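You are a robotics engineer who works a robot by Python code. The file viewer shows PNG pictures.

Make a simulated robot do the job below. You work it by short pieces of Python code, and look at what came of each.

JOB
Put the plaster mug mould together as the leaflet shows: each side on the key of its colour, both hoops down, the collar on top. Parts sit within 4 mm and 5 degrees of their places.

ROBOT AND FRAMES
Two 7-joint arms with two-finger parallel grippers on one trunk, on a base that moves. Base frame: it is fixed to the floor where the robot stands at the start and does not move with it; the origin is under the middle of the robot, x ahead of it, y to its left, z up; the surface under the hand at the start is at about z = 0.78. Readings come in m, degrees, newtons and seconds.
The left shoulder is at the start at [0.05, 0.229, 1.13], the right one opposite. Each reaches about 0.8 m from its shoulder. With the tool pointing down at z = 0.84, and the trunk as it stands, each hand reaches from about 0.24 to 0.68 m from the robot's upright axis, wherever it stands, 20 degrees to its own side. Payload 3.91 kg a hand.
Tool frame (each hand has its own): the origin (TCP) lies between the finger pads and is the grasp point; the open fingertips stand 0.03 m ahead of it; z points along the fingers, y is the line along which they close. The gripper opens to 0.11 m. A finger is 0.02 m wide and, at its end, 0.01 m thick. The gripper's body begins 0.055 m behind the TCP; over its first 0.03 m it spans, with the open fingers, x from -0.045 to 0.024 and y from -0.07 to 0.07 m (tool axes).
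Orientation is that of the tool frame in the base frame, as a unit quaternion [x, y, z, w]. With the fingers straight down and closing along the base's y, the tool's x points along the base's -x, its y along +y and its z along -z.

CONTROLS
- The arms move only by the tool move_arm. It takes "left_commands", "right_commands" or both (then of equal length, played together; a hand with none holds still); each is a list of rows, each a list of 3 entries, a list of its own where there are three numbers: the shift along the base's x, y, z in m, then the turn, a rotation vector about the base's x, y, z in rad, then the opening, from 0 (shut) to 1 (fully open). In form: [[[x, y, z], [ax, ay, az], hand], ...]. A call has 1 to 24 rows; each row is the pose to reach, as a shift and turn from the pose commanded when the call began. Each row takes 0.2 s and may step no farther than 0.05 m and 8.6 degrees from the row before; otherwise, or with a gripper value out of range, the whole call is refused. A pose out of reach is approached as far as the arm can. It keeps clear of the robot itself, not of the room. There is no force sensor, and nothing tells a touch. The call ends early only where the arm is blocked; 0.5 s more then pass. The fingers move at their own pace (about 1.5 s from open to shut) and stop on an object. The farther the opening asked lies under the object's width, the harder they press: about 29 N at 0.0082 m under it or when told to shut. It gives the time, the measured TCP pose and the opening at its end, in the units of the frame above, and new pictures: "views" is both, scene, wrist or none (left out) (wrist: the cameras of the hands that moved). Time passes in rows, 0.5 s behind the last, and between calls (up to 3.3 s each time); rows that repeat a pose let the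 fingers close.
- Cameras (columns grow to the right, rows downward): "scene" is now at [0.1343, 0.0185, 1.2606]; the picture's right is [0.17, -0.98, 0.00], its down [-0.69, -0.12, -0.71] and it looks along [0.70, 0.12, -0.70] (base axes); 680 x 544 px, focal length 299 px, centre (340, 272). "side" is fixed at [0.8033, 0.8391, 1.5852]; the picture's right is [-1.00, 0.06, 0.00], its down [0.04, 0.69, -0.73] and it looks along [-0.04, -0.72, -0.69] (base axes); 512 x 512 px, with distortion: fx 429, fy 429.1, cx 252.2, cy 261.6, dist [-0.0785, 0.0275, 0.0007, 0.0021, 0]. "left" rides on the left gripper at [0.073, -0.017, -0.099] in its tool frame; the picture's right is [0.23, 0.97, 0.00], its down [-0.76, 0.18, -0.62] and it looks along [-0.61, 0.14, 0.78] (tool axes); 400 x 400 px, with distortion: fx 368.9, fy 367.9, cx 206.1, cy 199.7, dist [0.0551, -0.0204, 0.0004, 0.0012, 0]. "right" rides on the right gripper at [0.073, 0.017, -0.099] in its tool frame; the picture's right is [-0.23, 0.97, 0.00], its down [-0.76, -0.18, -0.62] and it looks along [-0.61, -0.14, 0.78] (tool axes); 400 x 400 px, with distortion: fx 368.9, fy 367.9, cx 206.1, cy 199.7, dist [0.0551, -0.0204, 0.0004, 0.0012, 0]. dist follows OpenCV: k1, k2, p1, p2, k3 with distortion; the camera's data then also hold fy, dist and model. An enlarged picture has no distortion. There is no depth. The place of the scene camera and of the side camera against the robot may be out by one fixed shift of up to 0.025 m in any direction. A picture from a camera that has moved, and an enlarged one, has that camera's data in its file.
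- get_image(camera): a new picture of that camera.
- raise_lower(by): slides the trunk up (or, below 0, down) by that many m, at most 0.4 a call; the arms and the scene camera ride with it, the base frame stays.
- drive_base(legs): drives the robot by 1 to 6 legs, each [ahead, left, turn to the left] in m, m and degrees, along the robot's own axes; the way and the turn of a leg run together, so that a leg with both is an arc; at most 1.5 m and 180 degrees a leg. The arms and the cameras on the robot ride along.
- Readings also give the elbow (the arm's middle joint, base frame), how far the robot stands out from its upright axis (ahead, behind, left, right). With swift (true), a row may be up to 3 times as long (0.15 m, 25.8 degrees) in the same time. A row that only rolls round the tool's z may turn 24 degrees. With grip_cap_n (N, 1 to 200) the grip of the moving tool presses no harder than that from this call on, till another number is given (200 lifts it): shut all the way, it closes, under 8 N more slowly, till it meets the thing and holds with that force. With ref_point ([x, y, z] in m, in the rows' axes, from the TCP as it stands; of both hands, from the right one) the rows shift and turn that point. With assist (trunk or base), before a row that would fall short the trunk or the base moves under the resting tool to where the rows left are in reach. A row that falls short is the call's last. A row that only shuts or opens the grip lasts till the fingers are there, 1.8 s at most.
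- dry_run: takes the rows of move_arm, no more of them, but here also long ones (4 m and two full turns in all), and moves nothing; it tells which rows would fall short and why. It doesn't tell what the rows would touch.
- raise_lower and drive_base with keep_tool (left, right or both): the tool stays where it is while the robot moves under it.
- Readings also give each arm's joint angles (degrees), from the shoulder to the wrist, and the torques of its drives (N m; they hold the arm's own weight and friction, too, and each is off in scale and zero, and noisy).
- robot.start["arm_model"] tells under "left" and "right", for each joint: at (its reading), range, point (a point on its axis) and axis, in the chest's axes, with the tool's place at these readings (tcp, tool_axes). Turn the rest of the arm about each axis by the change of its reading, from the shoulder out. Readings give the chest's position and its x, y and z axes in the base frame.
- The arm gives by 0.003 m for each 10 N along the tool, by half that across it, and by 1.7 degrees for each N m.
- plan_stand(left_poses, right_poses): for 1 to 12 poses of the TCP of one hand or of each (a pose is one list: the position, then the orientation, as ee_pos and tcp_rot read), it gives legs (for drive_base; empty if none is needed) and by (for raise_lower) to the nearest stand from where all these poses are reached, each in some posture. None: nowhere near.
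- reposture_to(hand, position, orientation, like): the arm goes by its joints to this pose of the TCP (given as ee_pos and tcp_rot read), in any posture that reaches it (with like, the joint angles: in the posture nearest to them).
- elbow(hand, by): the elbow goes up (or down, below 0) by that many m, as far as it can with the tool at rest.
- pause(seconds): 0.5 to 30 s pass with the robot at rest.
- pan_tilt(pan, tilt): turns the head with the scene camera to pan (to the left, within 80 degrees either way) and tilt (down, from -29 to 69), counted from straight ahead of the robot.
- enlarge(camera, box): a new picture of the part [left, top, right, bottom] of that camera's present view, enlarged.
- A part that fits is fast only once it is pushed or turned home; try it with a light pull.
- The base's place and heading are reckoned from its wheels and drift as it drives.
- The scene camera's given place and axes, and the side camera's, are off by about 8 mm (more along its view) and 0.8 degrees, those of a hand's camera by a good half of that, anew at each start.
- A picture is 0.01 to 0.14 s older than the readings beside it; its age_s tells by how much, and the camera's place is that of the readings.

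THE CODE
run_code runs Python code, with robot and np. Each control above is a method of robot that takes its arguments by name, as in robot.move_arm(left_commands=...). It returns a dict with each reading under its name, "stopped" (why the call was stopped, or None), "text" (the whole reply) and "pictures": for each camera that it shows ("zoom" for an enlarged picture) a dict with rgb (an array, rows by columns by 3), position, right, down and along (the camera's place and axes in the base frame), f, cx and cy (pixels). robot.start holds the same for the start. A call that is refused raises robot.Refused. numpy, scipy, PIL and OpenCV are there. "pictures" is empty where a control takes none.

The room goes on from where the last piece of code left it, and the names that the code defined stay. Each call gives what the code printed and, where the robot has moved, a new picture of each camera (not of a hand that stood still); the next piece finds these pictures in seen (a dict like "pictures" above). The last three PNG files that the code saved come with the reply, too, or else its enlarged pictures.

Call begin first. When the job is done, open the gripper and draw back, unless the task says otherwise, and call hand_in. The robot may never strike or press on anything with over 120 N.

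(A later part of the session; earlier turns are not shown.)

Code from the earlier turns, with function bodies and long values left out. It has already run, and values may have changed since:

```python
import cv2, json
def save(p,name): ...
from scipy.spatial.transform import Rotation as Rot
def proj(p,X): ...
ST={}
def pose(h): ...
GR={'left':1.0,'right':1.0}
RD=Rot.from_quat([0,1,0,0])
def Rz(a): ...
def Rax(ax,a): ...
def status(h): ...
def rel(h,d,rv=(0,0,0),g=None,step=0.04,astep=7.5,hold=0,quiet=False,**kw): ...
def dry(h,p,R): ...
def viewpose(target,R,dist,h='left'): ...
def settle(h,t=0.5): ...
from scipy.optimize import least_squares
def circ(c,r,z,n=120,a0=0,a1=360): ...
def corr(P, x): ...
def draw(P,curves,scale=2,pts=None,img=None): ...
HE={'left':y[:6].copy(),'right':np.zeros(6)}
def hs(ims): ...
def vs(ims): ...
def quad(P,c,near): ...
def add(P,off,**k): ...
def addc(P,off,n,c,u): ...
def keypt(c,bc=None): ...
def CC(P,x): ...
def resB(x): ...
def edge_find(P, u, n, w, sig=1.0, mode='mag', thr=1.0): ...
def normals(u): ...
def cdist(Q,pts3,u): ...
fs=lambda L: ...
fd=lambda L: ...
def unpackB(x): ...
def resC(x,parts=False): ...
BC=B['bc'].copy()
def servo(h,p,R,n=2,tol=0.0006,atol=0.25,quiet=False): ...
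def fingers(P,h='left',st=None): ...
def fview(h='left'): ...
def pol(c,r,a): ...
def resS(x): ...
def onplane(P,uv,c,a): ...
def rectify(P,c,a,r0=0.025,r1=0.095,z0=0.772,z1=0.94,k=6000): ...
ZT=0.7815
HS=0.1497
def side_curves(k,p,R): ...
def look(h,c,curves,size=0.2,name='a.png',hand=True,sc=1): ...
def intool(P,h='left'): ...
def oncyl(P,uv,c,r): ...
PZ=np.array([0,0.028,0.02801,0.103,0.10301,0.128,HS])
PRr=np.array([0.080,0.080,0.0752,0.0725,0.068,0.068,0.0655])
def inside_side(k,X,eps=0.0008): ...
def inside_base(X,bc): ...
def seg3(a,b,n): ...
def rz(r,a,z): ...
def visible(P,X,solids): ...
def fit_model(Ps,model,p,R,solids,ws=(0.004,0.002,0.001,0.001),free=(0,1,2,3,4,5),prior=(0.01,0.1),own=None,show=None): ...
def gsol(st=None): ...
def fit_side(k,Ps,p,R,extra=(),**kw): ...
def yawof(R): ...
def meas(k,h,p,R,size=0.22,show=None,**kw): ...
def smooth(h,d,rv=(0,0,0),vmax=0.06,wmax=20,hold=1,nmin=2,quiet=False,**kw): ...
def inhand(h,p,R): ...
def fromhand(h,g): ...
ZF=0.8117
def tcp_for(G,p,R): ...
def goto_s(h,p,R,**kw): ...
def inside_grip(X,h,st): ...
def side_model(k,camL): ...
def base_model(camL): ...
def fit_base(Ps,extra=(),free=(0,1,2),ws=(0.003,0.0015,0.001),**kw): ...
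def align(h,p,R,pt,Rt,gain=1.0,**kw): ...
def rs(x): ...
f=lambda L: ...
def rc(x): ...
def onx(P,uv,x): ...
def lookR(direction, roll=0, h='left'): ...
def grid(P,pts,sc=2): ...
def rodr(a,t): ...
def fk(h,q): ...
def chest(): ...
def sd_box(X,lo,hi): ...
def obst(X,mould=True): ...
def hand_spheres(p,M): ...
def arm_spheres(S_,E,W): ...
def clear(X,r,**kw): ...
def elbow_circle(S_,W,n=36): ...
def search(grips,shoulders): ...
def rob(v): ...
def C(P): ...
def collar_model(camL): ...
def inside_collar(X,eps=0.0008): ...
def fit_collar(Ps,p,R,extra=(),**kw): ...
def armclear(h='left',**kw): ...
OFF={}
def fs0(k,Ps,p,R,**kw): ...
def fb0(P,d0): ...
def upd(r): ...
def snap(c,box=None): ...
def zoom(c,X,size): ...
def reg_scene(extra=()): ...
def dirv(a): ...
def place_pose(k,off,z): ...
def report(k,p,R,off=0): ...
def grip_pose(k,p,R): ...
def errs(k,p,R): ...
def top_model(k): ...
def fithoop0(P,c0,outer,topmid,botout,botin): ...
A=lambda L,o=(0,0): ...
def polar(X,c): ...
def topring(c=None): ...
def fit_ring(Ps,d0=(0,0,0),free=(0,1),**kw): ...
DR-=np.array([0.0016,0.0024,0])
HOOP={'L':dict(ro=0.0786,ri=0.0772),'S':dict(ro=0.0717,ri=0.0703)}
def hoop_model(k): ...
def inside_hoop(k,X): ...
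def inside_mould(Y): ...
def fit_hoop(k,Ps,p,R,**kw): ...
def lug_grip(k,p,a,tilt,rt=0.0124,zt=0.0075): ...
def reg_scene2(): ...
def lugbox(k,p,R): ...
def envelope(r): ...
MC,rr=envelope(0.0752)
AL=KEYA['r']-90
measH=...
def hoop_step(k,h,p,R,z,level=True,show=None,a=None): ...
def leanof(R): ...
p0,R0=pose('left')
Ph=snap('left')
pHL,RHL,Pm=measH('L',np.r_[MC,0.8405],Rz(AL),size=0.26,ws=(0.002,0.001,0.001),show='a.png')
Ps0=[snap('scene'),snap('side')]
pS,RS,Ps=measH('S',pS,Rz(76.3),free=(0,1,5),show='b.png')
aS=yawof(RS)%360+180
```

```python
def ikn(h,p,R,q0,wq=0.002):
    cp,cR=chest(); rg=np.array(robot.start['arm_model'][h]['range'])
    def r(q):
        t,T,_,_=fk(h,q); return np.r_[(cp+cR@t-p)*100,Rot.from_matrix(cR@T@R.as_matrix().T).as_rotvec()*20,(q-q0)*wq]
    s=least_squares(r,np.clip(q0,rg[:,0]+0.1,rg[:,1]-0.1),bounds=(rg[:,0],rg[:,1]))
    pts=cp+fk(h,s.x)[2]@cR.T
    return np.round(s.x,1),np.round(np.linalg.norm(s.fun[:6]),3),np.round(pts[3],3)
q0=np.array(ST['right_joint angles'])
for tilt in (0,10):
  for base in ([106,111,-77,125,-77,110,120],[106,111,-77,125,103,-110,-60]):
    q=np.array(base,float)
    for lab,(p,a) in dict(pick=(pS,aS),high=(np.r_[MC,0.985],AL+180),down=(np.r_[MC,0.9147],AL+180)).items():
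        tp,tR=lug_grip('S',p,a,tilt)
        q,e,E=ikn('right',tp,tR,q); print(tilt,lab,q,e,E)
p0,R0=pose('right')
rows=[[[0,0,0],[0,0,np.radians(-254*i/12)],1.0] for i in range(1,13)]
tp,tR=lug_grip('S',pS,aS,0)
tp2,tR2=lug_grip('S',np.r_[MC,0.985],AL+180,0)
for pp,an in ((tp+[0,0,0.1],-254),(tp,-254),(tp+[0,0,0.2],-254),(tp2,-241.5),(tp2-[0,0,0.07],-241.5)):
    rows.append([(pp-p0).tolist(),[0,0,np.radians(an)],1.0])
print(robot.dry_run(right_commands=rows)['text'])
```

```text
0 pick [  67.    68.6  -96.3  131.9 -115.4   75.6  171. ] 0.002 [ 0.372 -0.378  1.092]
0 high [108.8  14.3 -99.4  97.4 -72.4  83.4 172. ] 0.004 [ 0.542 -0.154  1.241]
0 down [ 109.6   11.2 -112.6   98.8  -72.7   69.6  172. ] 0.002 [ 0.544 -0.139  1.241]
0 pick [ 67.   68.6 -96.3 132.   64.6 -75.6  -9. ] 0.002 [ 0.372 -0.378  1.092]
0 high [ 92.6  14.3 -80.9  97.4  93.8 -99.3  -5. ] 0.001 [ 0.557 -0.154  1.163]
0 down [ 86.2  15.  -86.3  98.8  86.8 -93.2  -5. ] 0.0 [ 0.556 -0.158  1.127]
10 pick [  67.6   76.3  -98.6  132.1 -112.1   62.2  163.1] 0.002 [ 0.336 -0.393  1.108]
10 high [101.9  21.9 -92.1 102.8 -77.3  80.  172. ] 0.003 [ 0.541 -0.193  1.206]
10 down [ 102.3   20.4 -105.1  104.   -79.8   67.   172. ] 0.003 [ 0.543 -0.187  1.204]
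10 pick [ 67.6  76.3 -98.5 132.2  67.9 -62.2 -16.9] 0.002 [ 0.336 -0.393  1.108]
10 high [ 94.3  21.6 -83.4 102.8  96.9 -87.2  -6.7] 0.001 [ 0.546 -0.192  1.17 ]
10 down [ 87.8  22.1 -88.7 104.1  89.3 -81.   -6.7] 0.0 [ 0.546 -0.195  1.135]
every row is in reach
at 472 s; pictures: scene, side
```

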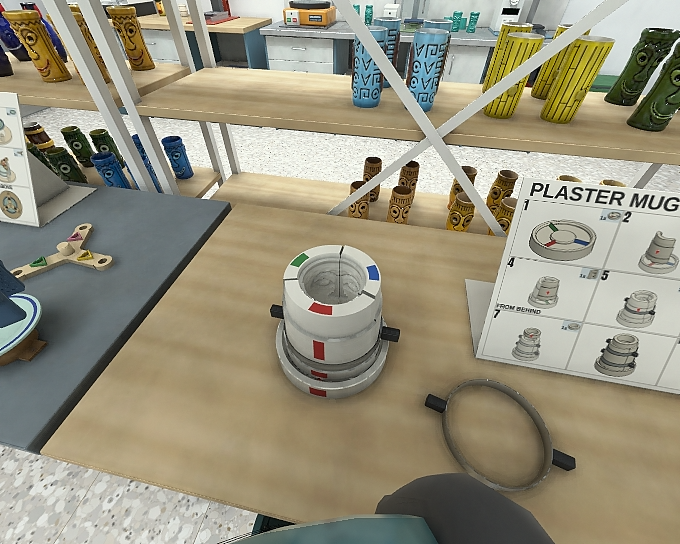

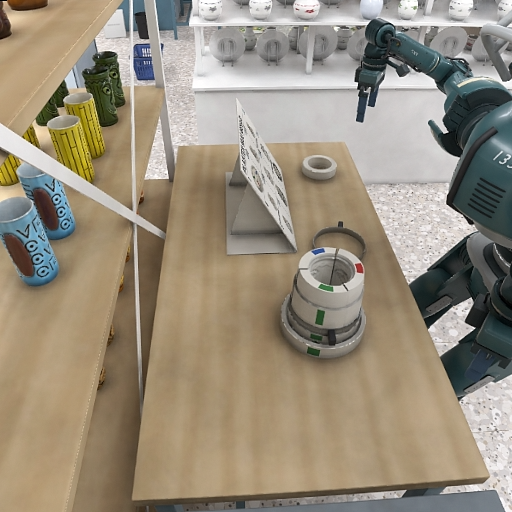

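```python
tp,tR=lug_grip('S',pS,aS,5)
pre=np.array([0.49,-0.17,1.04])
qt,e,E=ikn('right',pre,tR,np.array([100,80,-80,130,80,-100,-20.]))
print(qt,e,E)
cp,cR=chest(); q0=np.array(ST['right_joint angles']); worst=9
for s in np.linspace(0,1,11):
    q=q0+(qt-q0)*s; t,T,pts,_=fk('right',q); t=cp+cR@t; T=cR@T; pts=cp+pts@cR.T
    c1=clear(*hand_spheres(t,T)); c2=clear(*arm_spheres(pts[1],pts[3],t-0.19*T[:,2])); worst=min(worst,c1[0],c2[0])
    print(np.round(t,3),np.round(T[:,2],2),round(c1[0],3),c1[1],round(c2[0],3),c2[1])
if worst>0.08:
    try:
        r=upd(robot.reposture_to(hand='right',position=(pre-DR).tolist(),orientation=tR.as_quat().tolist(),like=qt.tolist()))
        print(r['stopped']); print(status('right'))
    except robot.Refused as e: print('refused',e)
```

```text
[ 99.5  85.9 -79.6 136.4 107.2 -98.5 -23.4] 0.0 [ 0.292 -0.404  1.156]
[ 0.422 -0.336  1.069] [-0.  0. -1.] 0.308 gusset 0.316 table
[ 0.471 -0.247  1.088] [ 0.2   0.4  -0.89] 0.296 gusset 0.316 table
[ 0.501 -0.167  1.142] [ 0.3   0.74 -0.6 ] 0.293 board 0.316 table
[ 0.523 -0.121  1.216] [ 0.38  0.9  -0.2 ] 0.298 board 0.316 table
[ 0.554 -0.115  1.281] [0.5  0.85 0.16] 0.302 board 0.315 table
[ 0.596 -0.138  1.311] [0.68 0.65 0.33] 0.285 board 0.315 table
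[ 0.639 -0.167  1.29 ] [0.87 0.42 0.24] 0.246 board 0.315 table
[ 0.661 -0.183  1.226] [ 0.96  0.25 -0.08] 0.216 board 0.314 table
[ 0.642 -0.182  1.143] [ 0.85  0.18 -0.5 ] 0.218 board 0.311 board
[ 0.58  -0.172  1.072] [ 0.5   0.15 -0.85] 0.205 board 0.307 board
[ 0.49 -0.17  1.04] [ 0.02  0.08 -1.  ] 0.225 gusset 0.303 board
None
right p=[ 0.491  -0.1699  1.0427] x=[-0.241 -0.966 -0.09 ] z=[ 0.026  0.086 -0.996] w=0.1102 q=[92.3, 85.7, -72.4, 136.1, 106.6, -98.7, -23.5] elb=[0.2912, -0.4058, 1.1578]
at 479 s; pictures: scene, right, side
```

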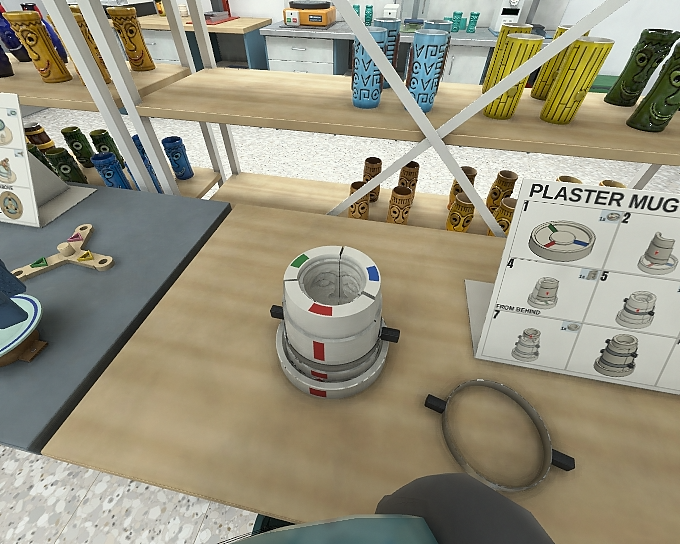

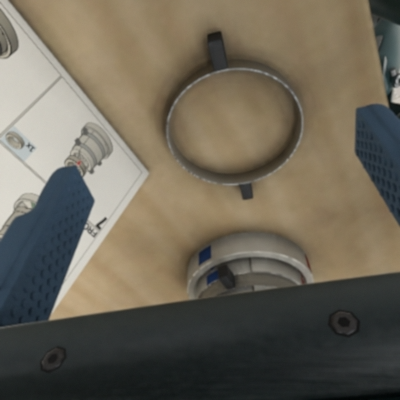

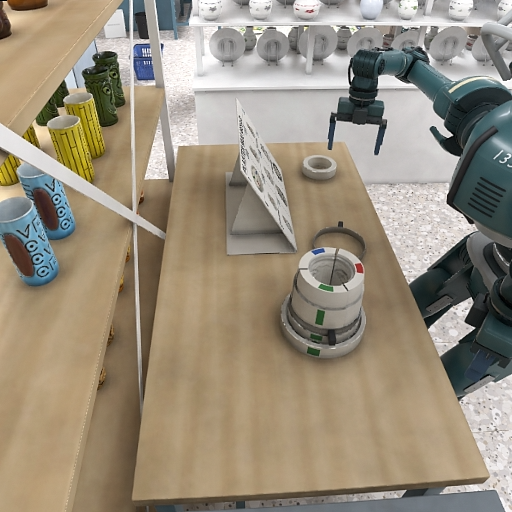

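```python
settle('right'); VR=[snap('right')]
Rv=Rz(84)*Rax([0,1,0],-22)*RD
pv=viewpose([0.612,0.16,0.87],Rv,0.26,'right'); print(pv, dry('right',pv,Rv)[:200], clear(*hand_spheres(pv,Rv.as_matrix())))
goto_s('right',pv+[0,-0.03,0.06],Rv,vmax=0.15,wmax=30); goto_s('right',pv,Rv,vmax=0.08); settle('right'); print(armclear('right'))
P=snap('right'); VR.append(P)
cur=[circ(MC,HOOP['L']['ro'],0.840,60,180,360),circ(MC,HOOP['L']['ro'],0.860,60,180,360)]+lugbox('L',np.r_[MC,0.840],Rz(AL+180))
Z=zoom('right',[0.612,0.16,0.87],0.2)
save(hs([draw(C(P),cur,2),cv2.resize(Z['rgb'],(800,800),interpolation=cv2.INTER_CUBIC)]),'a.png')
```

```text
[0.5911 0.067  0.97  ] every row is in reach (np.float64(0.09886420019893921), 'mould')
right p=[0.5906 0.0379 1.0276] x=[-0.101 -0.924 -0.37 ] z=[ 0.034  0.368 -0.929] w=0.1102 q=[90.1, 46.6, -78.6, 118.8, 100.3, -78.9, -11.4] elb=[0.4796, -0.3095, 1.1518]
right p=[0.5907 0.0655 0.9682] x=[-0.096 -0.92  -0.379] z=[ 0.04   0.377 -0.925] w=0.1102 q=[83.5, 42.5, -83.0, 118.9, 90.3, -72.5, -8.4] elb=[0.4887, -0.2882, 1.1262]
board:0.112/0.177 gusset:0.126/0.188 shelf:0.352/0.382 table:0.223/0.277 mould:0.099/0.189
at 485 s; pictures: scene, right, side, a.png
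```

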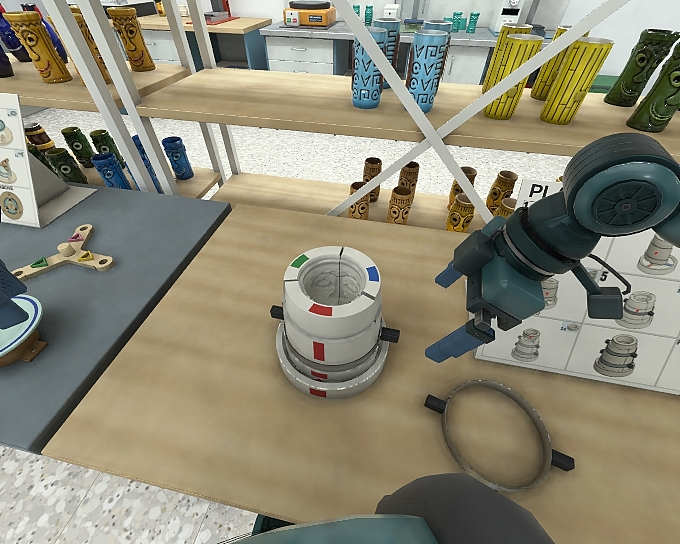

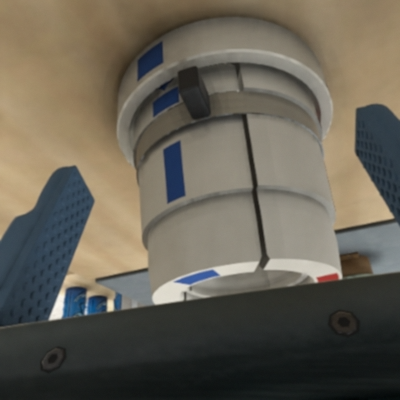

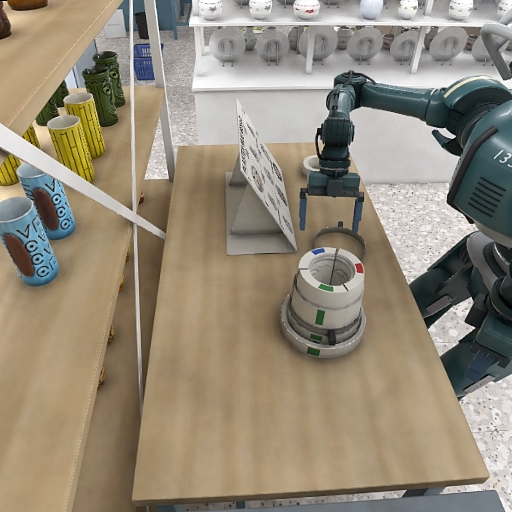

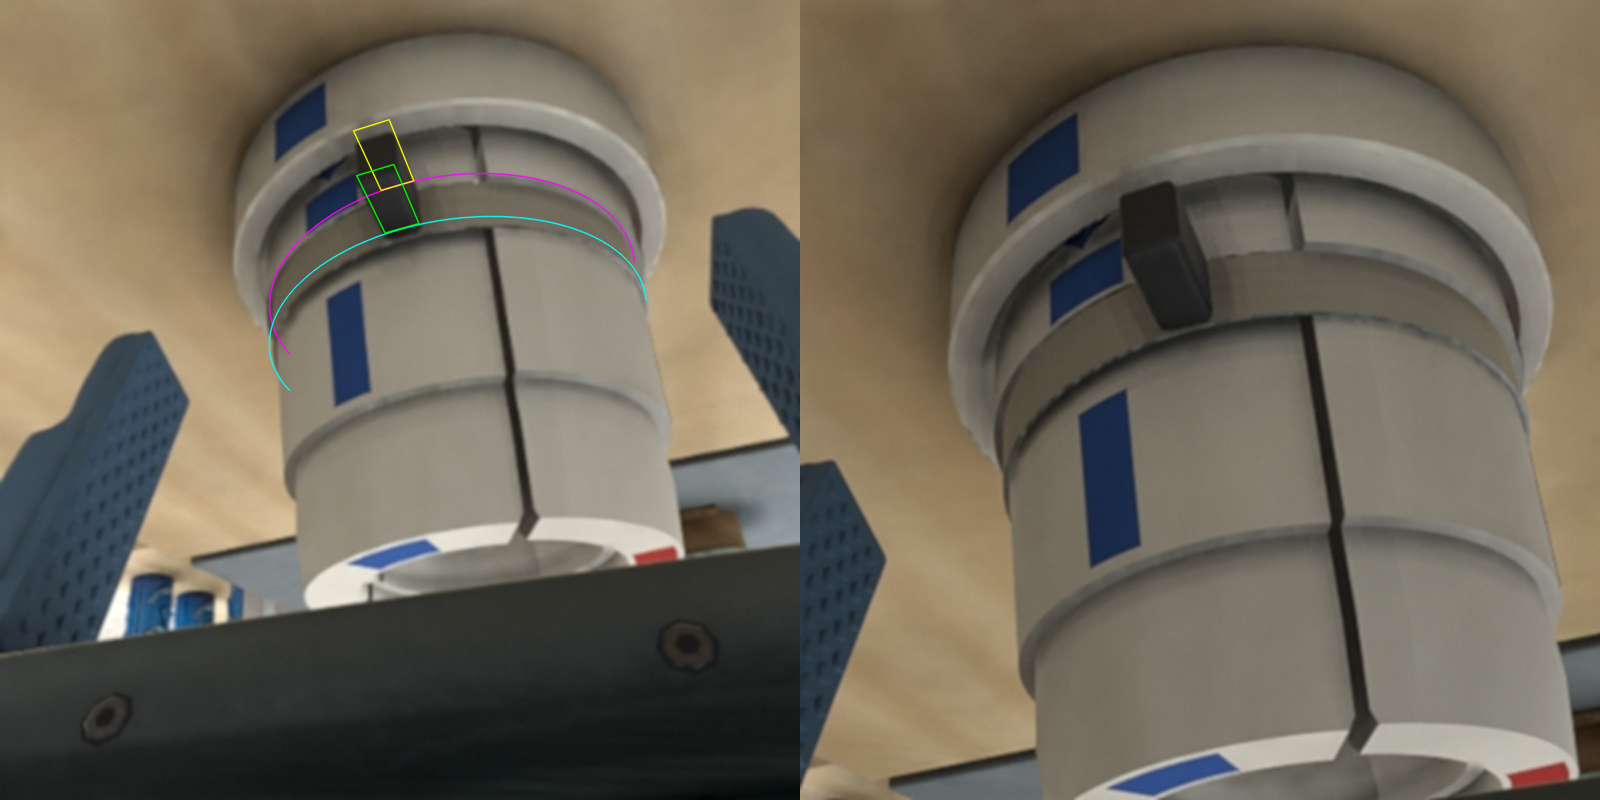

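```python
print(PZ,PRr)
VR.append(Z)
# second view, from higher and further to the far side
Rv2=Rz(100)*Rax([0,1,0],-8)*RD
pv2=viewpose([0.612,0.2,0.89],Rv2,0.27,'right'); print(pv2,clear(*hand_spheres(pv2,Rv2.as_matrix())))
goto_s('right',pv2,Rv2,vmax=0.1,wmax=25); settle('right'); VR.append(snap('right'))
tp,tR=lug_grip('S',pS,aS,5)
goto_s('right',[0.53,-0.03,1.03],tR,vmax=0.15,wmax=30)
goto_s('right',tp+[0,0,0.11],tR,vmax=0.15,wmax=30); rel('right',[0,0,0],g=0.4,hold=1); settle('right'); VR.append(snap('right')); print(armclear('right'))
save(hs([cv2.resize(P['rgb'],(600,600)) for P in VR[-2:]]),'a.png')
```

```text
[0.     0.028  0.028  0.103  0.103  0.128  0.1497] [0.08   0.08   0.0752 0.0725 0.068  0.068  0.0655]
[0.6128 0.1254 1.0179] (np.float64(0.10294620083517853), 'mould')
right p=[0.6116 0.1259 1.0183] x=[ 0.173 -0.976 -0.135] z=[-0.027  0.132 -0.991] w=0.1102 q=[93.8, 21.0, -84.3, 100.6, 97.6, -89.1, -20.0] elb=[0.5467, -0.188, 1.1717]
right p=[ 0.5319 -0.0304  1.0316] x=[-0.244 -0.966 -0.091] z=[ 0.02   0.089 -0.996] w=0.1102 q=[96.9, 53.5, -81.5, 130.6, 102.3, -92.6, 2.3] elb=[0.4477, -0.333, 1.1736]
right p=[ 0.4996 -0.1217  0.9288] x=[-0.243 -0.966 -0.086] z=[ 0.024  0.082 -0.996] w=0.1102 q=[82.9, 76.9, -89.9, 139.3, 84.7, -82.0, -13.6] elb=[0.3385, -0.3894, 1.1385]
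right p=[ 0.4997 -0.1217  0.9288] x=[-0.239 -0.967 -0.083] z=[ 0.024  0.08  -0.997] w=0.0446 q=[82.9, 76.8, -89.8, 139.2, 84.7, -82.0, -13.7] elb=[0.3385, -0.3894, 1.1385]
board:0.161/0.239 gusset:0.156/0.226 shelf:0.443/0.470 table:0.192/0.287 mould:0.245/0.290
at 493 s; pictures: scene, right, side, a.png
```

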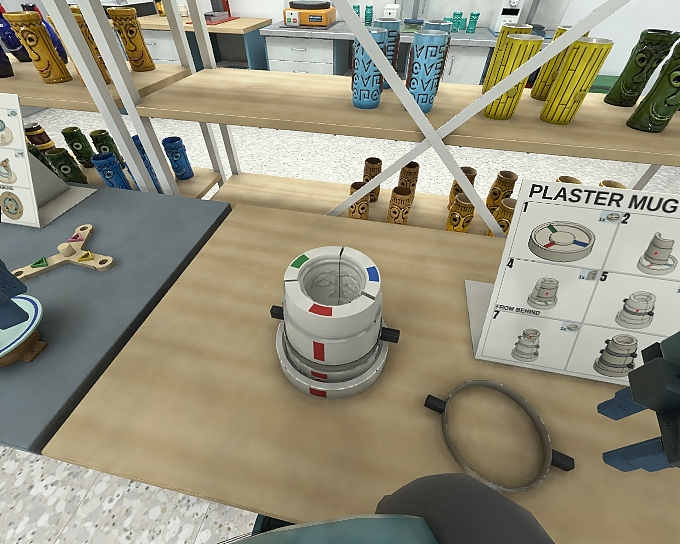

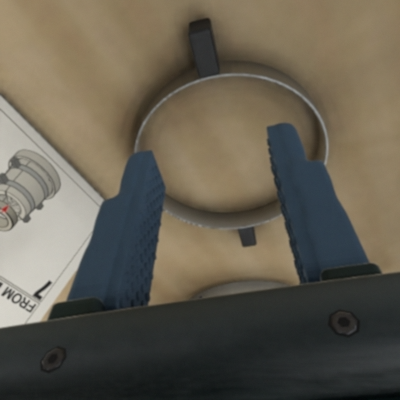

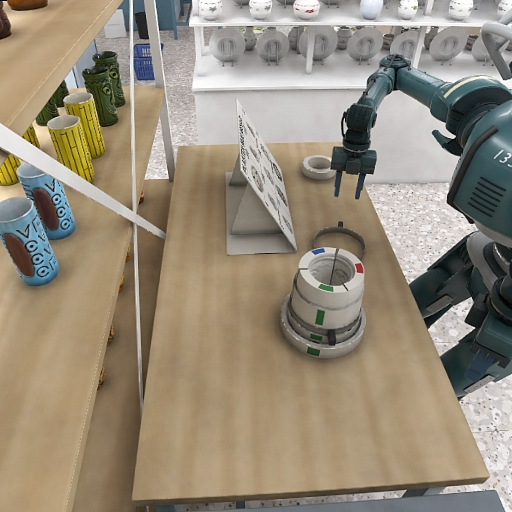

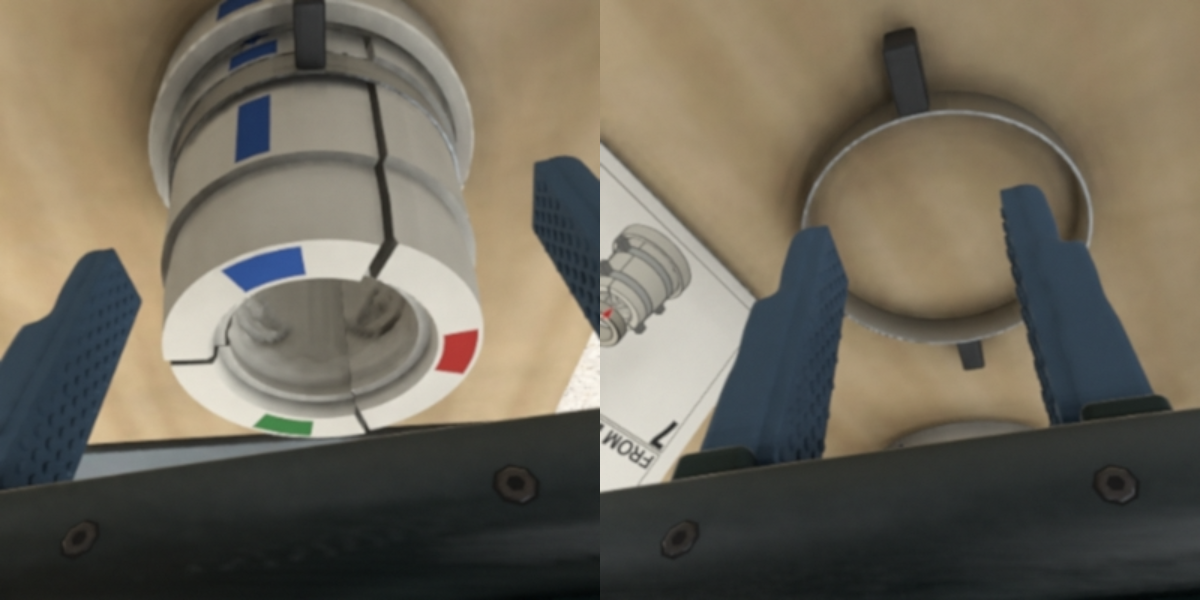

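```python
def world_curves(Q,which):
    cs=[]
    if 'M' in which:
        b=np.r_[BC,0]
        cs+=[(X+b,w) for X,w in base_model(Q['position']-b)]+[(X+np.r_[BC,ZF+HS],w) for X,w in topring()]
    if 'S' in which:
        cs+=[(pS+RS.apply(X),w) for X,w in hoop_model('S')(RS.inv().apply(Q['position']-pS))]
    return cs
def calib(h,items,ws=(0.006,0.004,0.002,0.0012,0.001)):
    x=HE[h].copy()
    for wm in ws:
        data=[]
        for P,which in items:
            Q=corr(P,x); cs=world_curves(Q,which)
            X=np.concatenate([c for c,w in cs]); N=np.concatenate([normals(proj(Q,c)) for c,w in cs]); W=np.concatenate([[w]*len(c) for c,w in cs])
            sol=gsol(P['st'])+[lambda Y:inside_hoop('S',(Y-pS)@RS.as_matrix()),lambda Y:inside_base(Y,BC)|((Y[...,2]<ZF+HS-0.002)&(Y[...,2]>ZF)&(np.hypot(Y[...,0]-BC[0],Y[...,1]-BC[1])<np.interp(Y[...,2]-ZF,PZ,PRr)+0.002)&(np.hypot(Y[...,0]-BC[0],Y[...,1]-BC[1])>0.048)),lambda Y:inside_hoop('L',(Y-np.r_[MC,0.84])@Rz(AL).as_matrix())]
            v=visible(Q,X,sol); X,N,W=X[v],N[v],W[v]
            sc=Q['f']/np.median((X-Q['position'])@Q['along'])
            u,ok=edge_find(P,proj(Q,X),N,max(2.5,wm*sc),thr=1.5); data.append((P,X[ok],N[ok],W[ok],u[ok],sc))
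        def res(x):
            return np.r_[np.concatenate([W*((proj(corr(P,x),X)-u)*N).sum(1)/sc*1000 for P,X,N,W,u,sc in data]),x[:3]/0.003,x[3:]/0.005]
        s=least_squares(res,x,x_scale=0.001,loss='cauchy',f_scale=max(0.5,wm*300)); x=s.x
        print(wm,x,np.median(abs(s.fun)),len(s.fun))
    ims=[]
    for P,X,N,W,u,sc in data:
        im=cv2.resize(P['rgb'],None,fx=1.25,fy=1.25,interpolation=cv2.INTER_CUBIC)
        for a in proj(corr(P,x),X): cv2.circle(im,tuple(np.round(((a+0.5)*1.25-0.5)*16).astype(int)),16,(255,0,255),-1,cv2.LINE_AA,4)
        ims.append(im)
    save(hs(ims),'a.png'); return x
xr=calib('right',[(VR[0],'S'),(VR[1],'M'),(VR[3],'M'),(VR[4],'S')])
```

```text
0.006 [-0.0049 -0.0023 -0.0032 -0.0038  0.011   0.0015] 0.7159672462087243 590
0.004 [-0.0052 -0.0026 -0.0032 -0.0047  0.0116 -0.0003] 0.7137651766158841 615
0.002 [-0.0051 -0.0025 -0.0032 -0.0043  0.0112  0.0016] 0.4415364144893223 617
0.0012 [-0.0052 -0.0025 -0.0034 -0.0045  0.0114  0.002 ] 0.4093133609681045 611
0.001 [-0.0051 -0.0026 -0.0035 -0.0049  0.0112  0.0023] 0.40434594784007377 613
at 493 s; pictures: a.png
```

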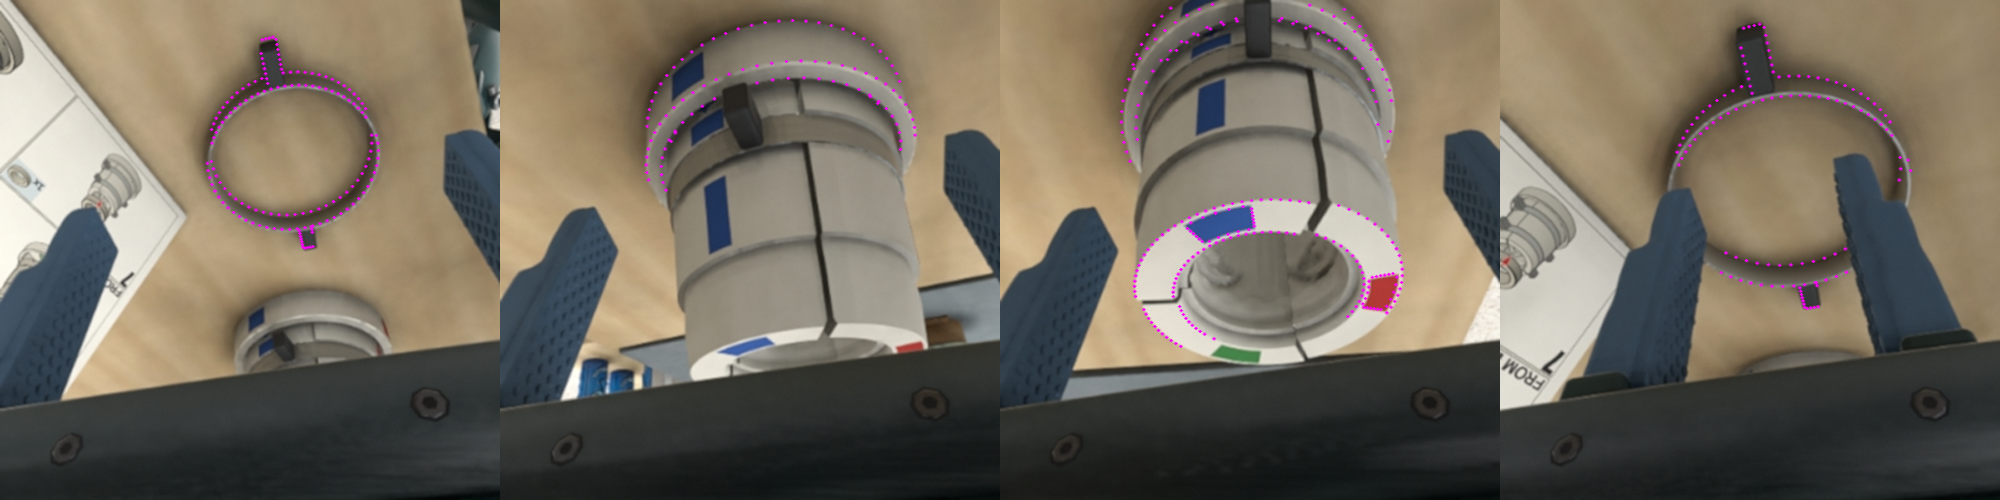

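```python
HE['right']=xr
c=np.r_[MC,0.85]
Psl=[zoom('scene',c,0.26),zoom('side',c,0.28),VR[1],VR[3]]
pL,RL=fit_hoop('L',Psl,np.r_[MC,0.840],Rz(AL),ws=(0.003,0.0015,0.001,0.001),show='b.png')
pL2,RL2=fit_hoop('L',Psl,np.r_[MC,0.840],Rz(AL),ws=(0.003,0.0015,0.001,0.001),free=(0,1,2,5))
ps_,Rs_=fit_hoop('S',[VR[4],VR[0]],pS,RS,free=(0,1,5),ws=(0.003,0.0015,0.001))
Q=C(VR[2]); cur=[circ(MC,HOOP['L']['ro'],0.840,60,180,360),circ(MC,HOOP['L']['ro'],0.860,60,180,360),circ(BC,0.081,ZF+0.028,60,180,360),circ(BC,0.0735,ZF+0.103,60,180,360)]+lugbox('L',np.r_[MC,0.840],Rz(AL+180))
save(draw(Q,cur,2),'a.png')
```

```text
hoop L p=[0.6118 0.2212 0.8411] d=[-0.0901 -1.5097] yaw=89.0 lean=[ 0.1898 -0.0853] res=0.22 n=341
hoop L p=[0.6119 0.2211 0.8411] d=[-0.0051 -1.5962] yaw=89.0 lean=[0. 0.] res=0.22 n=331
hoop S p=[ 0.5223 -0.0386  0.7815] d=[ -89.5747 -261.3054] yaw=75.7 lean=[0. 0.] res=0.18 n=122
at 493 s; pictures: a.png
```

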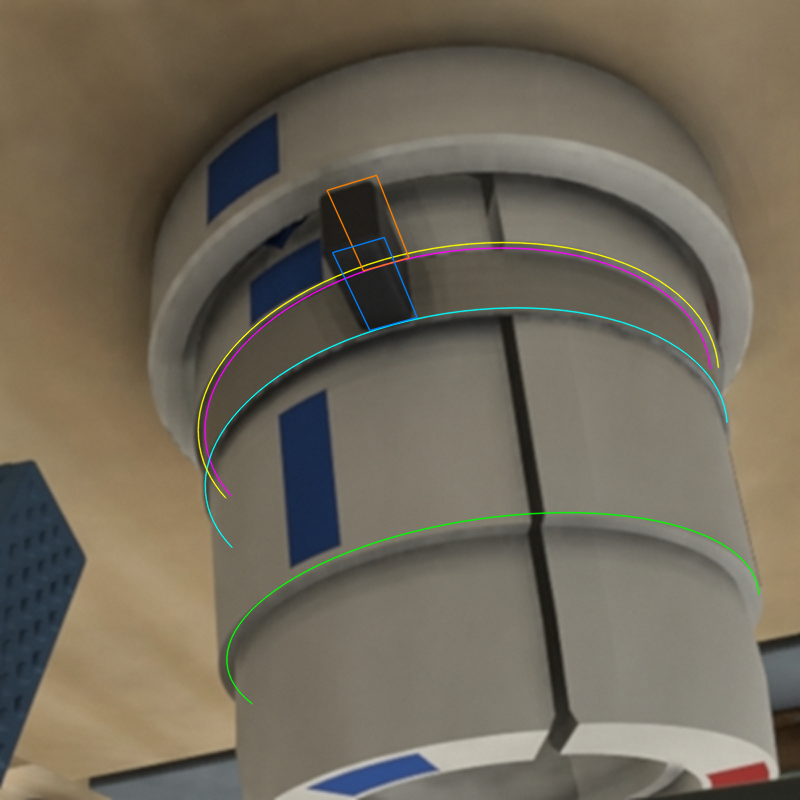

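```python
pS=np.array([0.5221,-0.0384,ZT]); RS=Rz(75.8); aS=255.8
tp,tR=lug_grip('S',pS,aS,5,zt=0.005)
goto_s('right',tp+[0,0,0.03],tR,vmax=0.08); rel('right',[0,0,0],g=0.32,hold=1,quiet=True)
goto_s('right',tp,tR,vmax=0.03); settle('right'); print(tp); print(armclear('right'))
Ps=look('right',tp-[0,0,0.015],fingers(None,'right',ST)+lugbox('S',pS,Rz(aS)),size=0.1)
```

```text
right p=[ 0.5015 -0.1225  0.8455] x=[-0.237 -0.967 -0.092] z=[ 0.021  0.09  -0.996] w=0.0446 q=[72.8, 73.9, -98.4, 134.0, 70.0, -70.7, -13.4] elb=[0.347, -0.3876, 1.1157]
right p=[ 0.4998 -0.1241  0.8166] x=[-0.243 -0.967 -0.08 ] z=[ 0.024  0.077 -0.997] w=0.0357 q=[69.0, 72.1, -100.3, 131.5, 65.0, -67.7, -11.9] elb=[0.3554, -0.3849, 1.1086]
[ 0.5008 -0.1225  0.8164]
board:0.105/0.183 gusset:0.151/0.181 shelf:0.443/0.470 table:0.080/0.175 mould:0.243/0.258
at 498 s; pictures: scene, right, side, a.png
```

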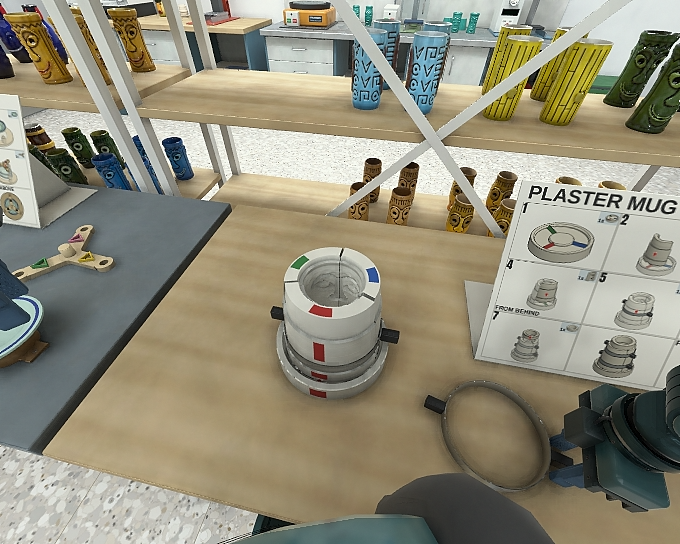

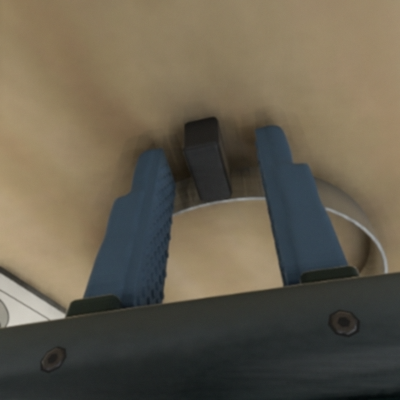

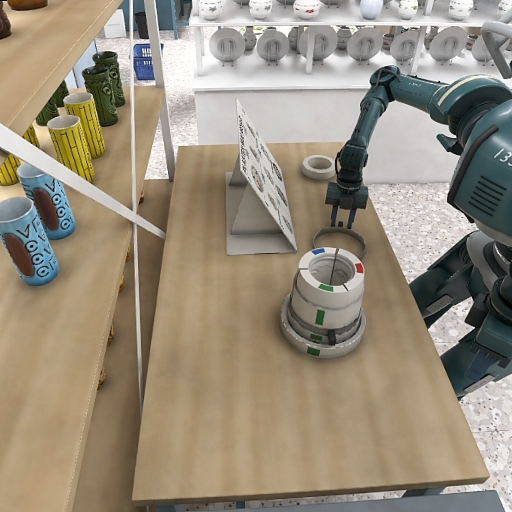

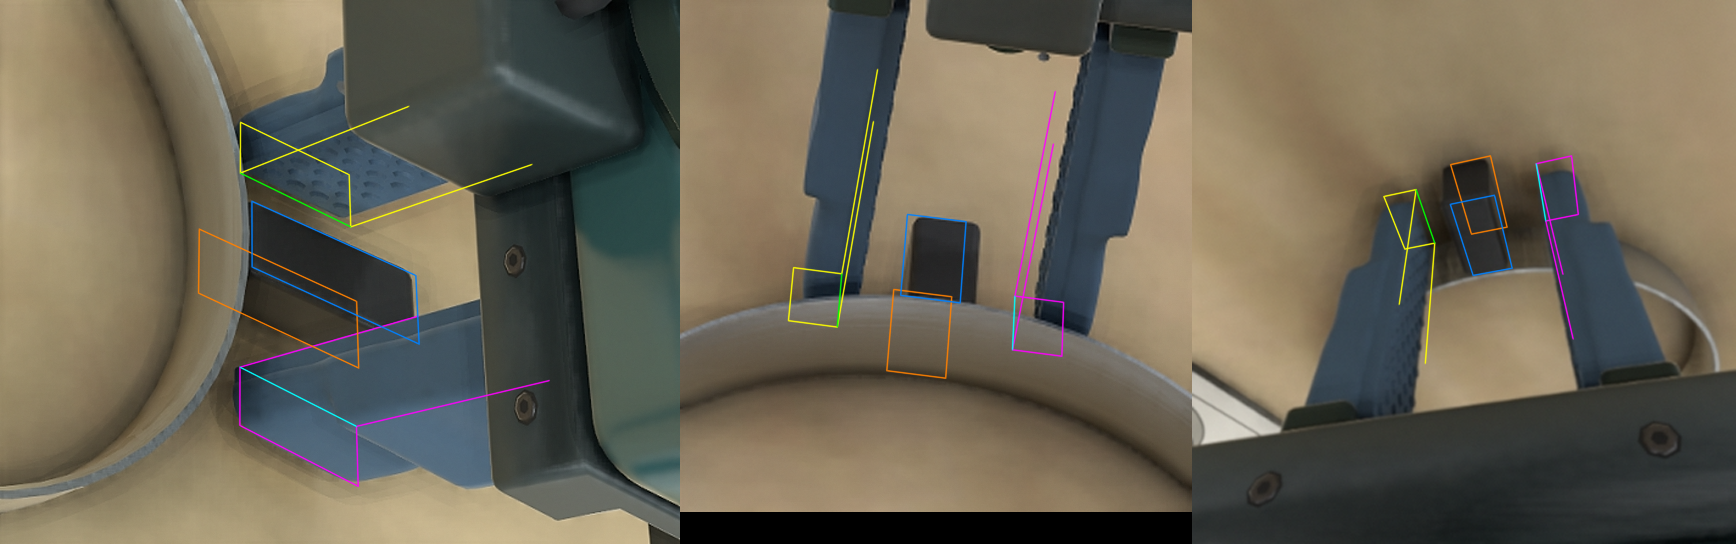

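```python
rel('right',[0.0012,0.0004,0],hold=1,quiet=True)
rel('right',[0,0,0],g=0.16,hold=1,quiet=True)
rel('right',[0,0,0],g=0.0,hold=4)
GS=inhand('right',pS,RS)
smooth('right',[0,0,0.03],vmax=0.03,hold=2)
p,R=fromhand('right',GS)
Ps=[zoom('scene',p+[0,0,0.01],0.24),zoom('side',p+[0,0,0.01],0.26),snap('right')]
p,R=fit_hoop('S',Ps,p,R,show='b.png'); GS=inhand('right',p,R); print(GS[0],GS[1].as_rotvec())
```

```text
right p=[ 0.5018 -0.1231  0.8189] x=[-0.243 -0.967 -0.08 ] z=[ 0.024  0.077 -0.997] w=0.0131 q=[69.1, 71.9, -100.2, 131.4, 65.2, -67.8, -11.9] elb=[0.3568, -0.3823, 1.104]
right p=[ 0.5024 -0.1213  0.8481] x=[-0.246 -0.965 -0.086] z=[ 0.022  0.083 -0.996] w=0.0131 q=[72.1, 73.7, -97.3, 134.2, 70.1, -71.6, -12.6] elb=[0.3494, -0.388, 1.1151]
hoop S p=[ 0.5209 -0.0361  0.8126] d=[ -91.0323 -258.8478] yaw=75.0 lean=[0.4069 0.3885] res=0.25 n=258
[-0.0837  0.0032  0.0428] [ 0.0195 -3.0475  0.008 ]
at 503 s; pictures: scene, right, side
```

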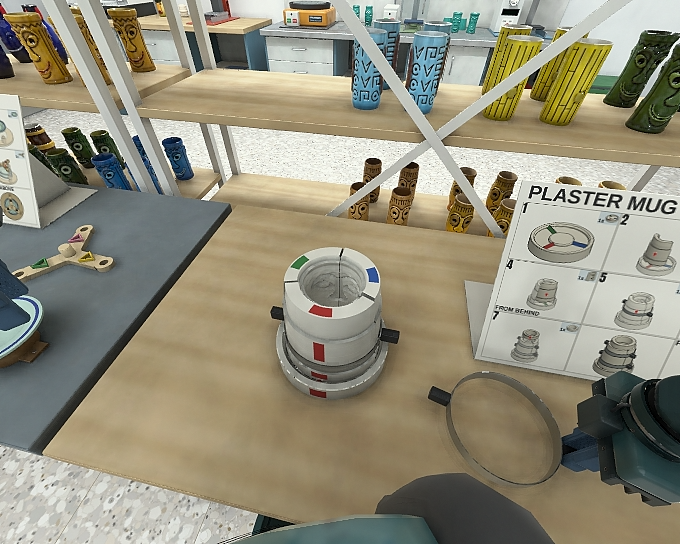

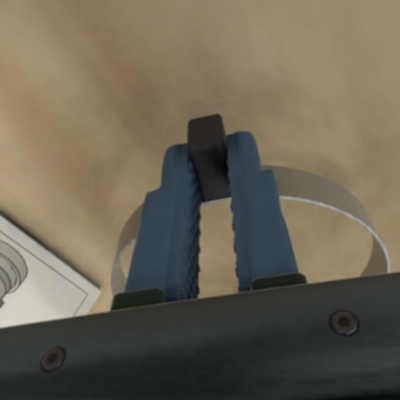

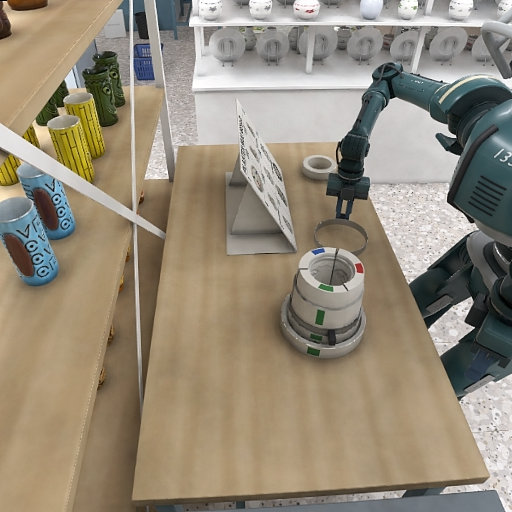

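```python
t1,T1=tcp_for(GS,np.array([0.535,-0.02,1.0]),Rz(78)); goto_s('right',t1,T1,vmax=0.09)
t2,T2=tcp_for(GS,np.r_[MC,0.995],Rz(89)); print(dry('right',t2,T2)[:100]); goto_s('right',t2,T2,vmax=0.09,hold=2); settle('right')
print(armclear('right'), ST['chest position'])
p,R=fromhand('right',GS)
p,R,Ps=measH('S',p,R,show='b.png'); print((p[:2]-MC)*1000)
save(hs([P['rgb'] for P in Ps]),'a.png')
```

```text
right p=[ 0.5191 -0.1078  1.035 ] x=[-0.199 -0.975 -0.094] z=[ 0.021  0.092 -0.996] w=0.0131 q=[99.2, 70.5, -81.8, 133.3, 105.2, -94.9, -14.1] elb=[0.3708, -0.3833, 1.1665]
every row is in reach
right p=[0.6154 0.1354 1.0273] x=[-0.009 -0.995 -0.096] z=[ 0.015  0.096 -0.995] w=0.0131 q=[96.4, 18.4, -85.6, 99.5, 97.1, -89.8, -7.8] elb=[0.5497, -0.1742, 1.1868]
board:0.169/0.207 gusset:0.195/0.221 shelf:0.326/0.353 table:0.290/0.313 mould:0.110/0.205 [0.2017, 0.1329, 1.151]
hoop S p=[0.6153 0.2228 0.992 ] d=[3.3781 0.0912] yaw=89.6 lean=[-0.9986 -0.7315] res=0.16 n=272
[3.4087 1.0253]
at 513 s; pictures: scene, right, side, b.png, a.png
```

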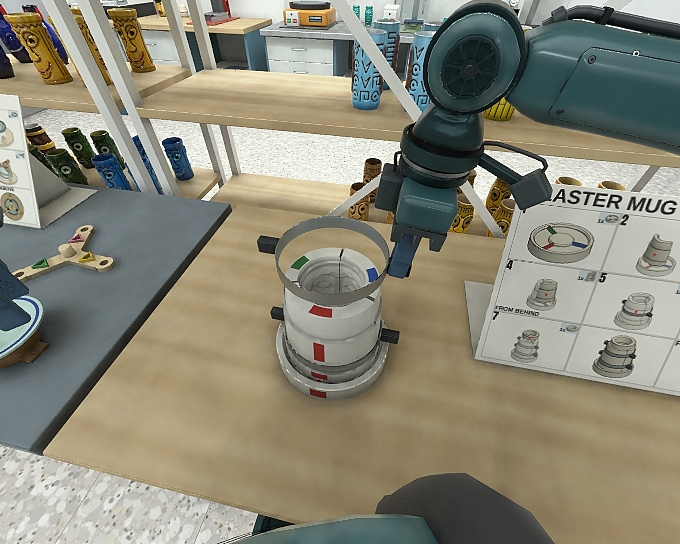

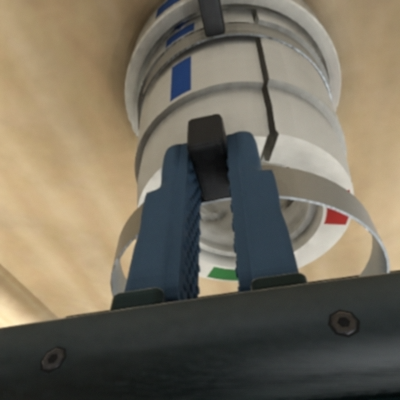

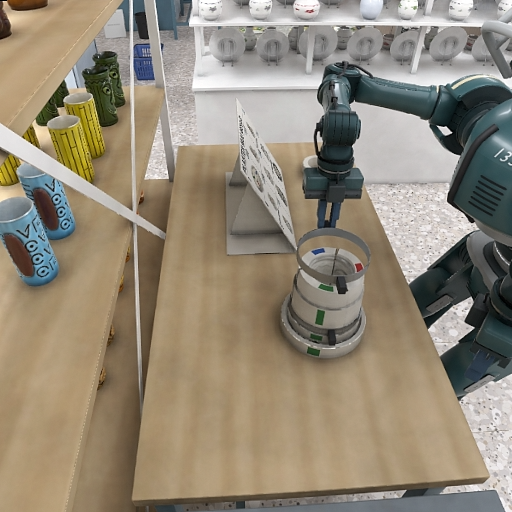

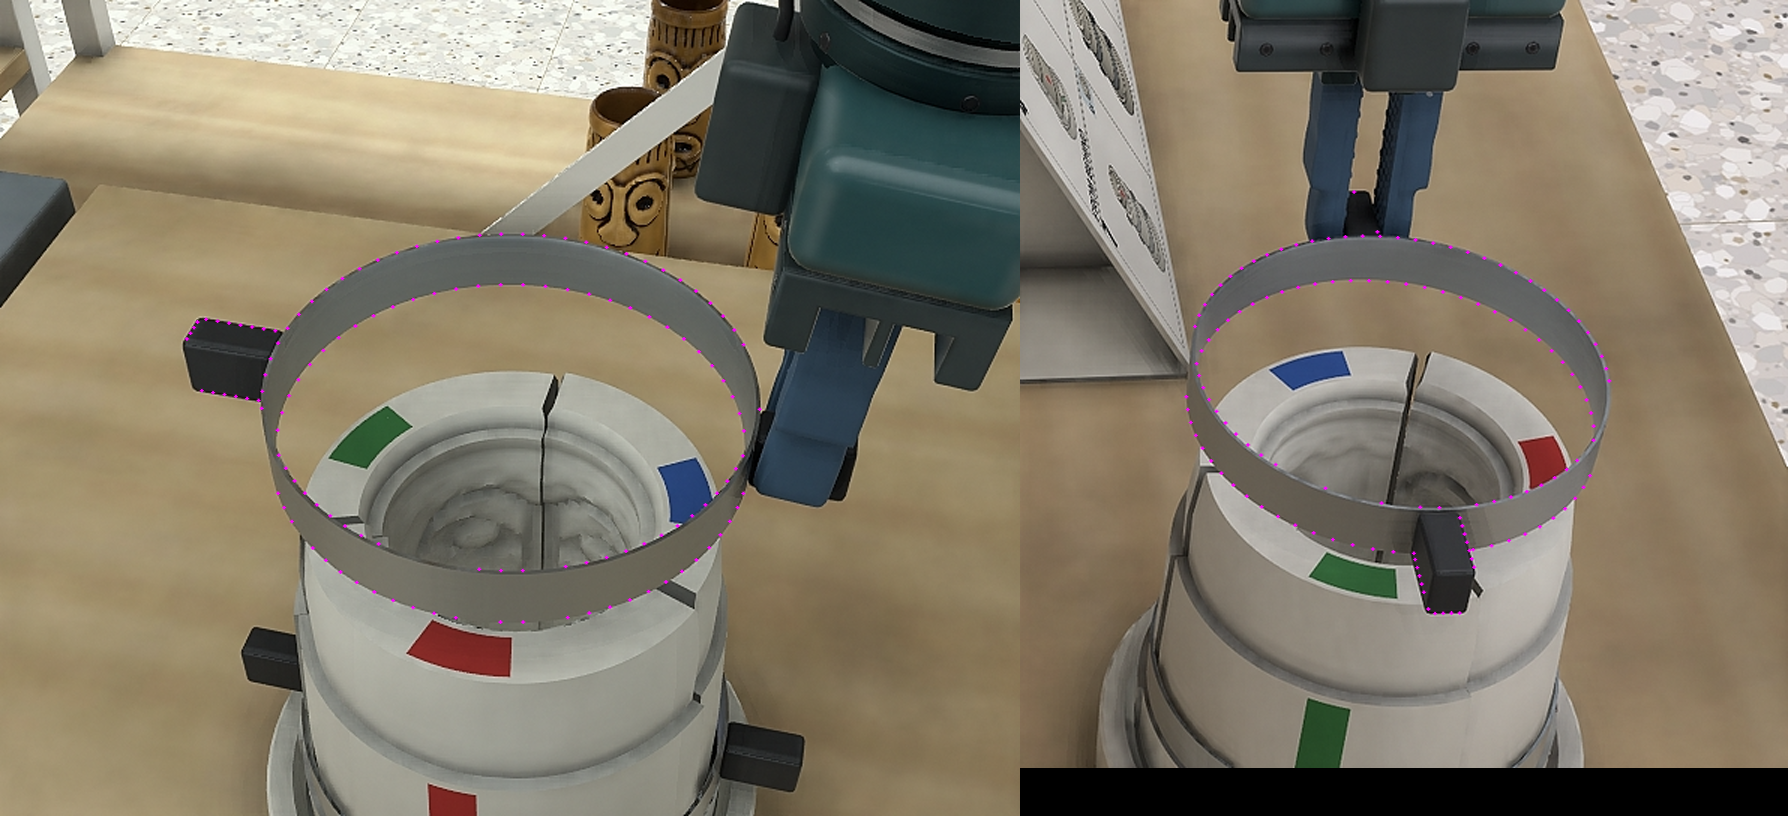

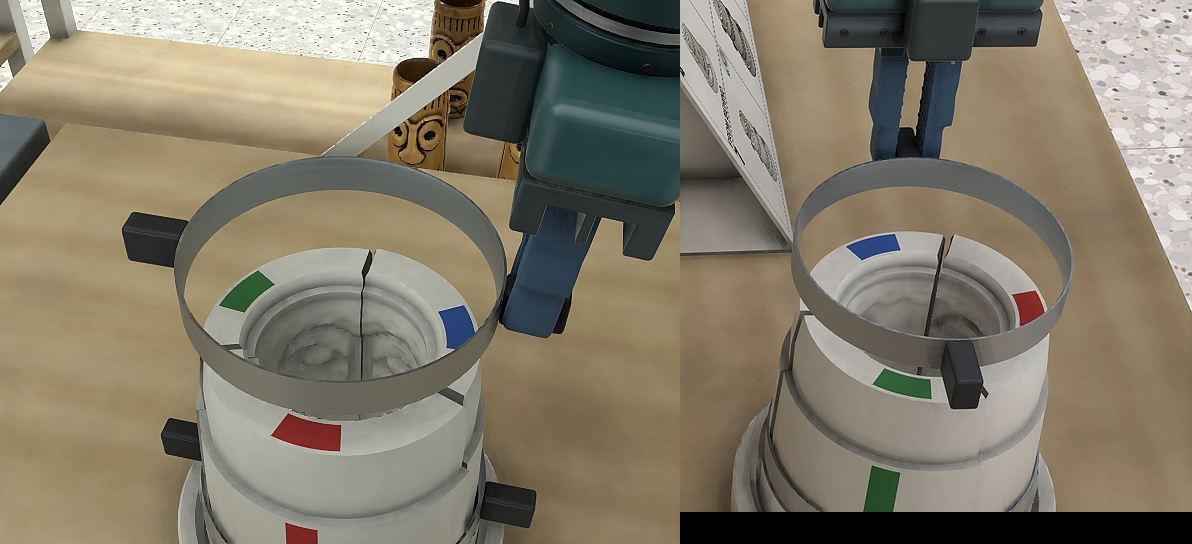

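```python
def regP(P,hoop=None,extra=()):
    # register one scene picture on the mould itself
    P=dict(P); P['off']=None; piv=np.r_[BC,0.89]
    tr=[(X+[0,0,ZF+HS-0.89],w) for X,w in topring()]
    mod=lambda c:[(X-[0,0,0.89],w) for X,w in base_model(c+[0,0,0.89])]+tr
    own=lambda Y:inside_base(Y+[0,0,0.8905],(0,0))|((Y[...,2]+0.89<ZF+HS-0.002)&(Y[...,2]+0.89>ZF)&(np.hypot(Y[...,0],Y[...,1])<np.interp(Y[...,2]+0.89-ZF,PZ,PRr)+0.002)&(np.hypot(Y[...,0],Y[...,1])>0.048))
    sol=gsol(P['st'])+list(extra)
    if hoop is not None: sol.append(lambda Y:inside_hoop('S',(Y-hoop[0])@hoop[1].as_matrix()))
    o=OFF['scene'][0] if P['cam']=='scene' else np.zeros(3)
    p,R,e,n=fit_model([P],mod,piv-o,Rot.identity(),sol,own=own,free=(0,1,2),prior=(0.003,0.1),ws=(0.003,0.0015,0.001))
    P['off']=(piv-p,0,np.zeros(3)); print('  reg',P['cam'],(piv-p)*1000,round(e,2),n); return P
def measS(p,R,show=None,hand=False,**kw):
    c=np.r_[MC,0.91]
    Ps=[regP(zoom('scene',c,0.27),(p,R)),regP(zoom('side',c,0.29),(p,R))]
    p,R=fit_hoop('S',Ps,p,R,show=show,ws=(0.003,0.0015,0.001,0.001),**kw); print('  from centre mm',(p[:2]-MC)*1000)
    return p,R,Ps
def stepS(p,R,z,show=None,level=True,c=None):
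    pt=np.r_[MC if c is None else c,z]; Rt=Rz(89) if level else R
    align('right',p,R,pt,Rt,vmax=0.025,quiet=True); print(status('right'),ST['right_joint torques'])
    return measS(pt,Rt,show)
p,R,Ps=stepS(p,R,0.968,'b.png')
```

```text
right p=[0.6122 0.1336 1.0057] x=[-0.01  -0.997 -0.082] z=[-0.005  0.082 -0.997] w=0.0131 q=[94.4, 18.3, -87.0, 99.9, 95.7, -89.0, -7.6] elb=[0.5485, -0.1719, 1.1738] [14.28, 0.87, 7.33, -0.77, 0.12, 0.2, 0.05]
  reg scene [0.5599 1.5884 0.8401] 0.2 297
  reg side [-0.1696 -0.1026 -0.263 ] 0.2 267
hoop S p=[0.612  0.2216 0.9691] d=[ 0.1142 -1.1351] yaw=89.0 lean=[-0.0245  0.1438] res=0.15 n=278
  from centre mm [ 0.1449 -0.2011]
at 515 s; pictures: scene, right, side, b.png
```

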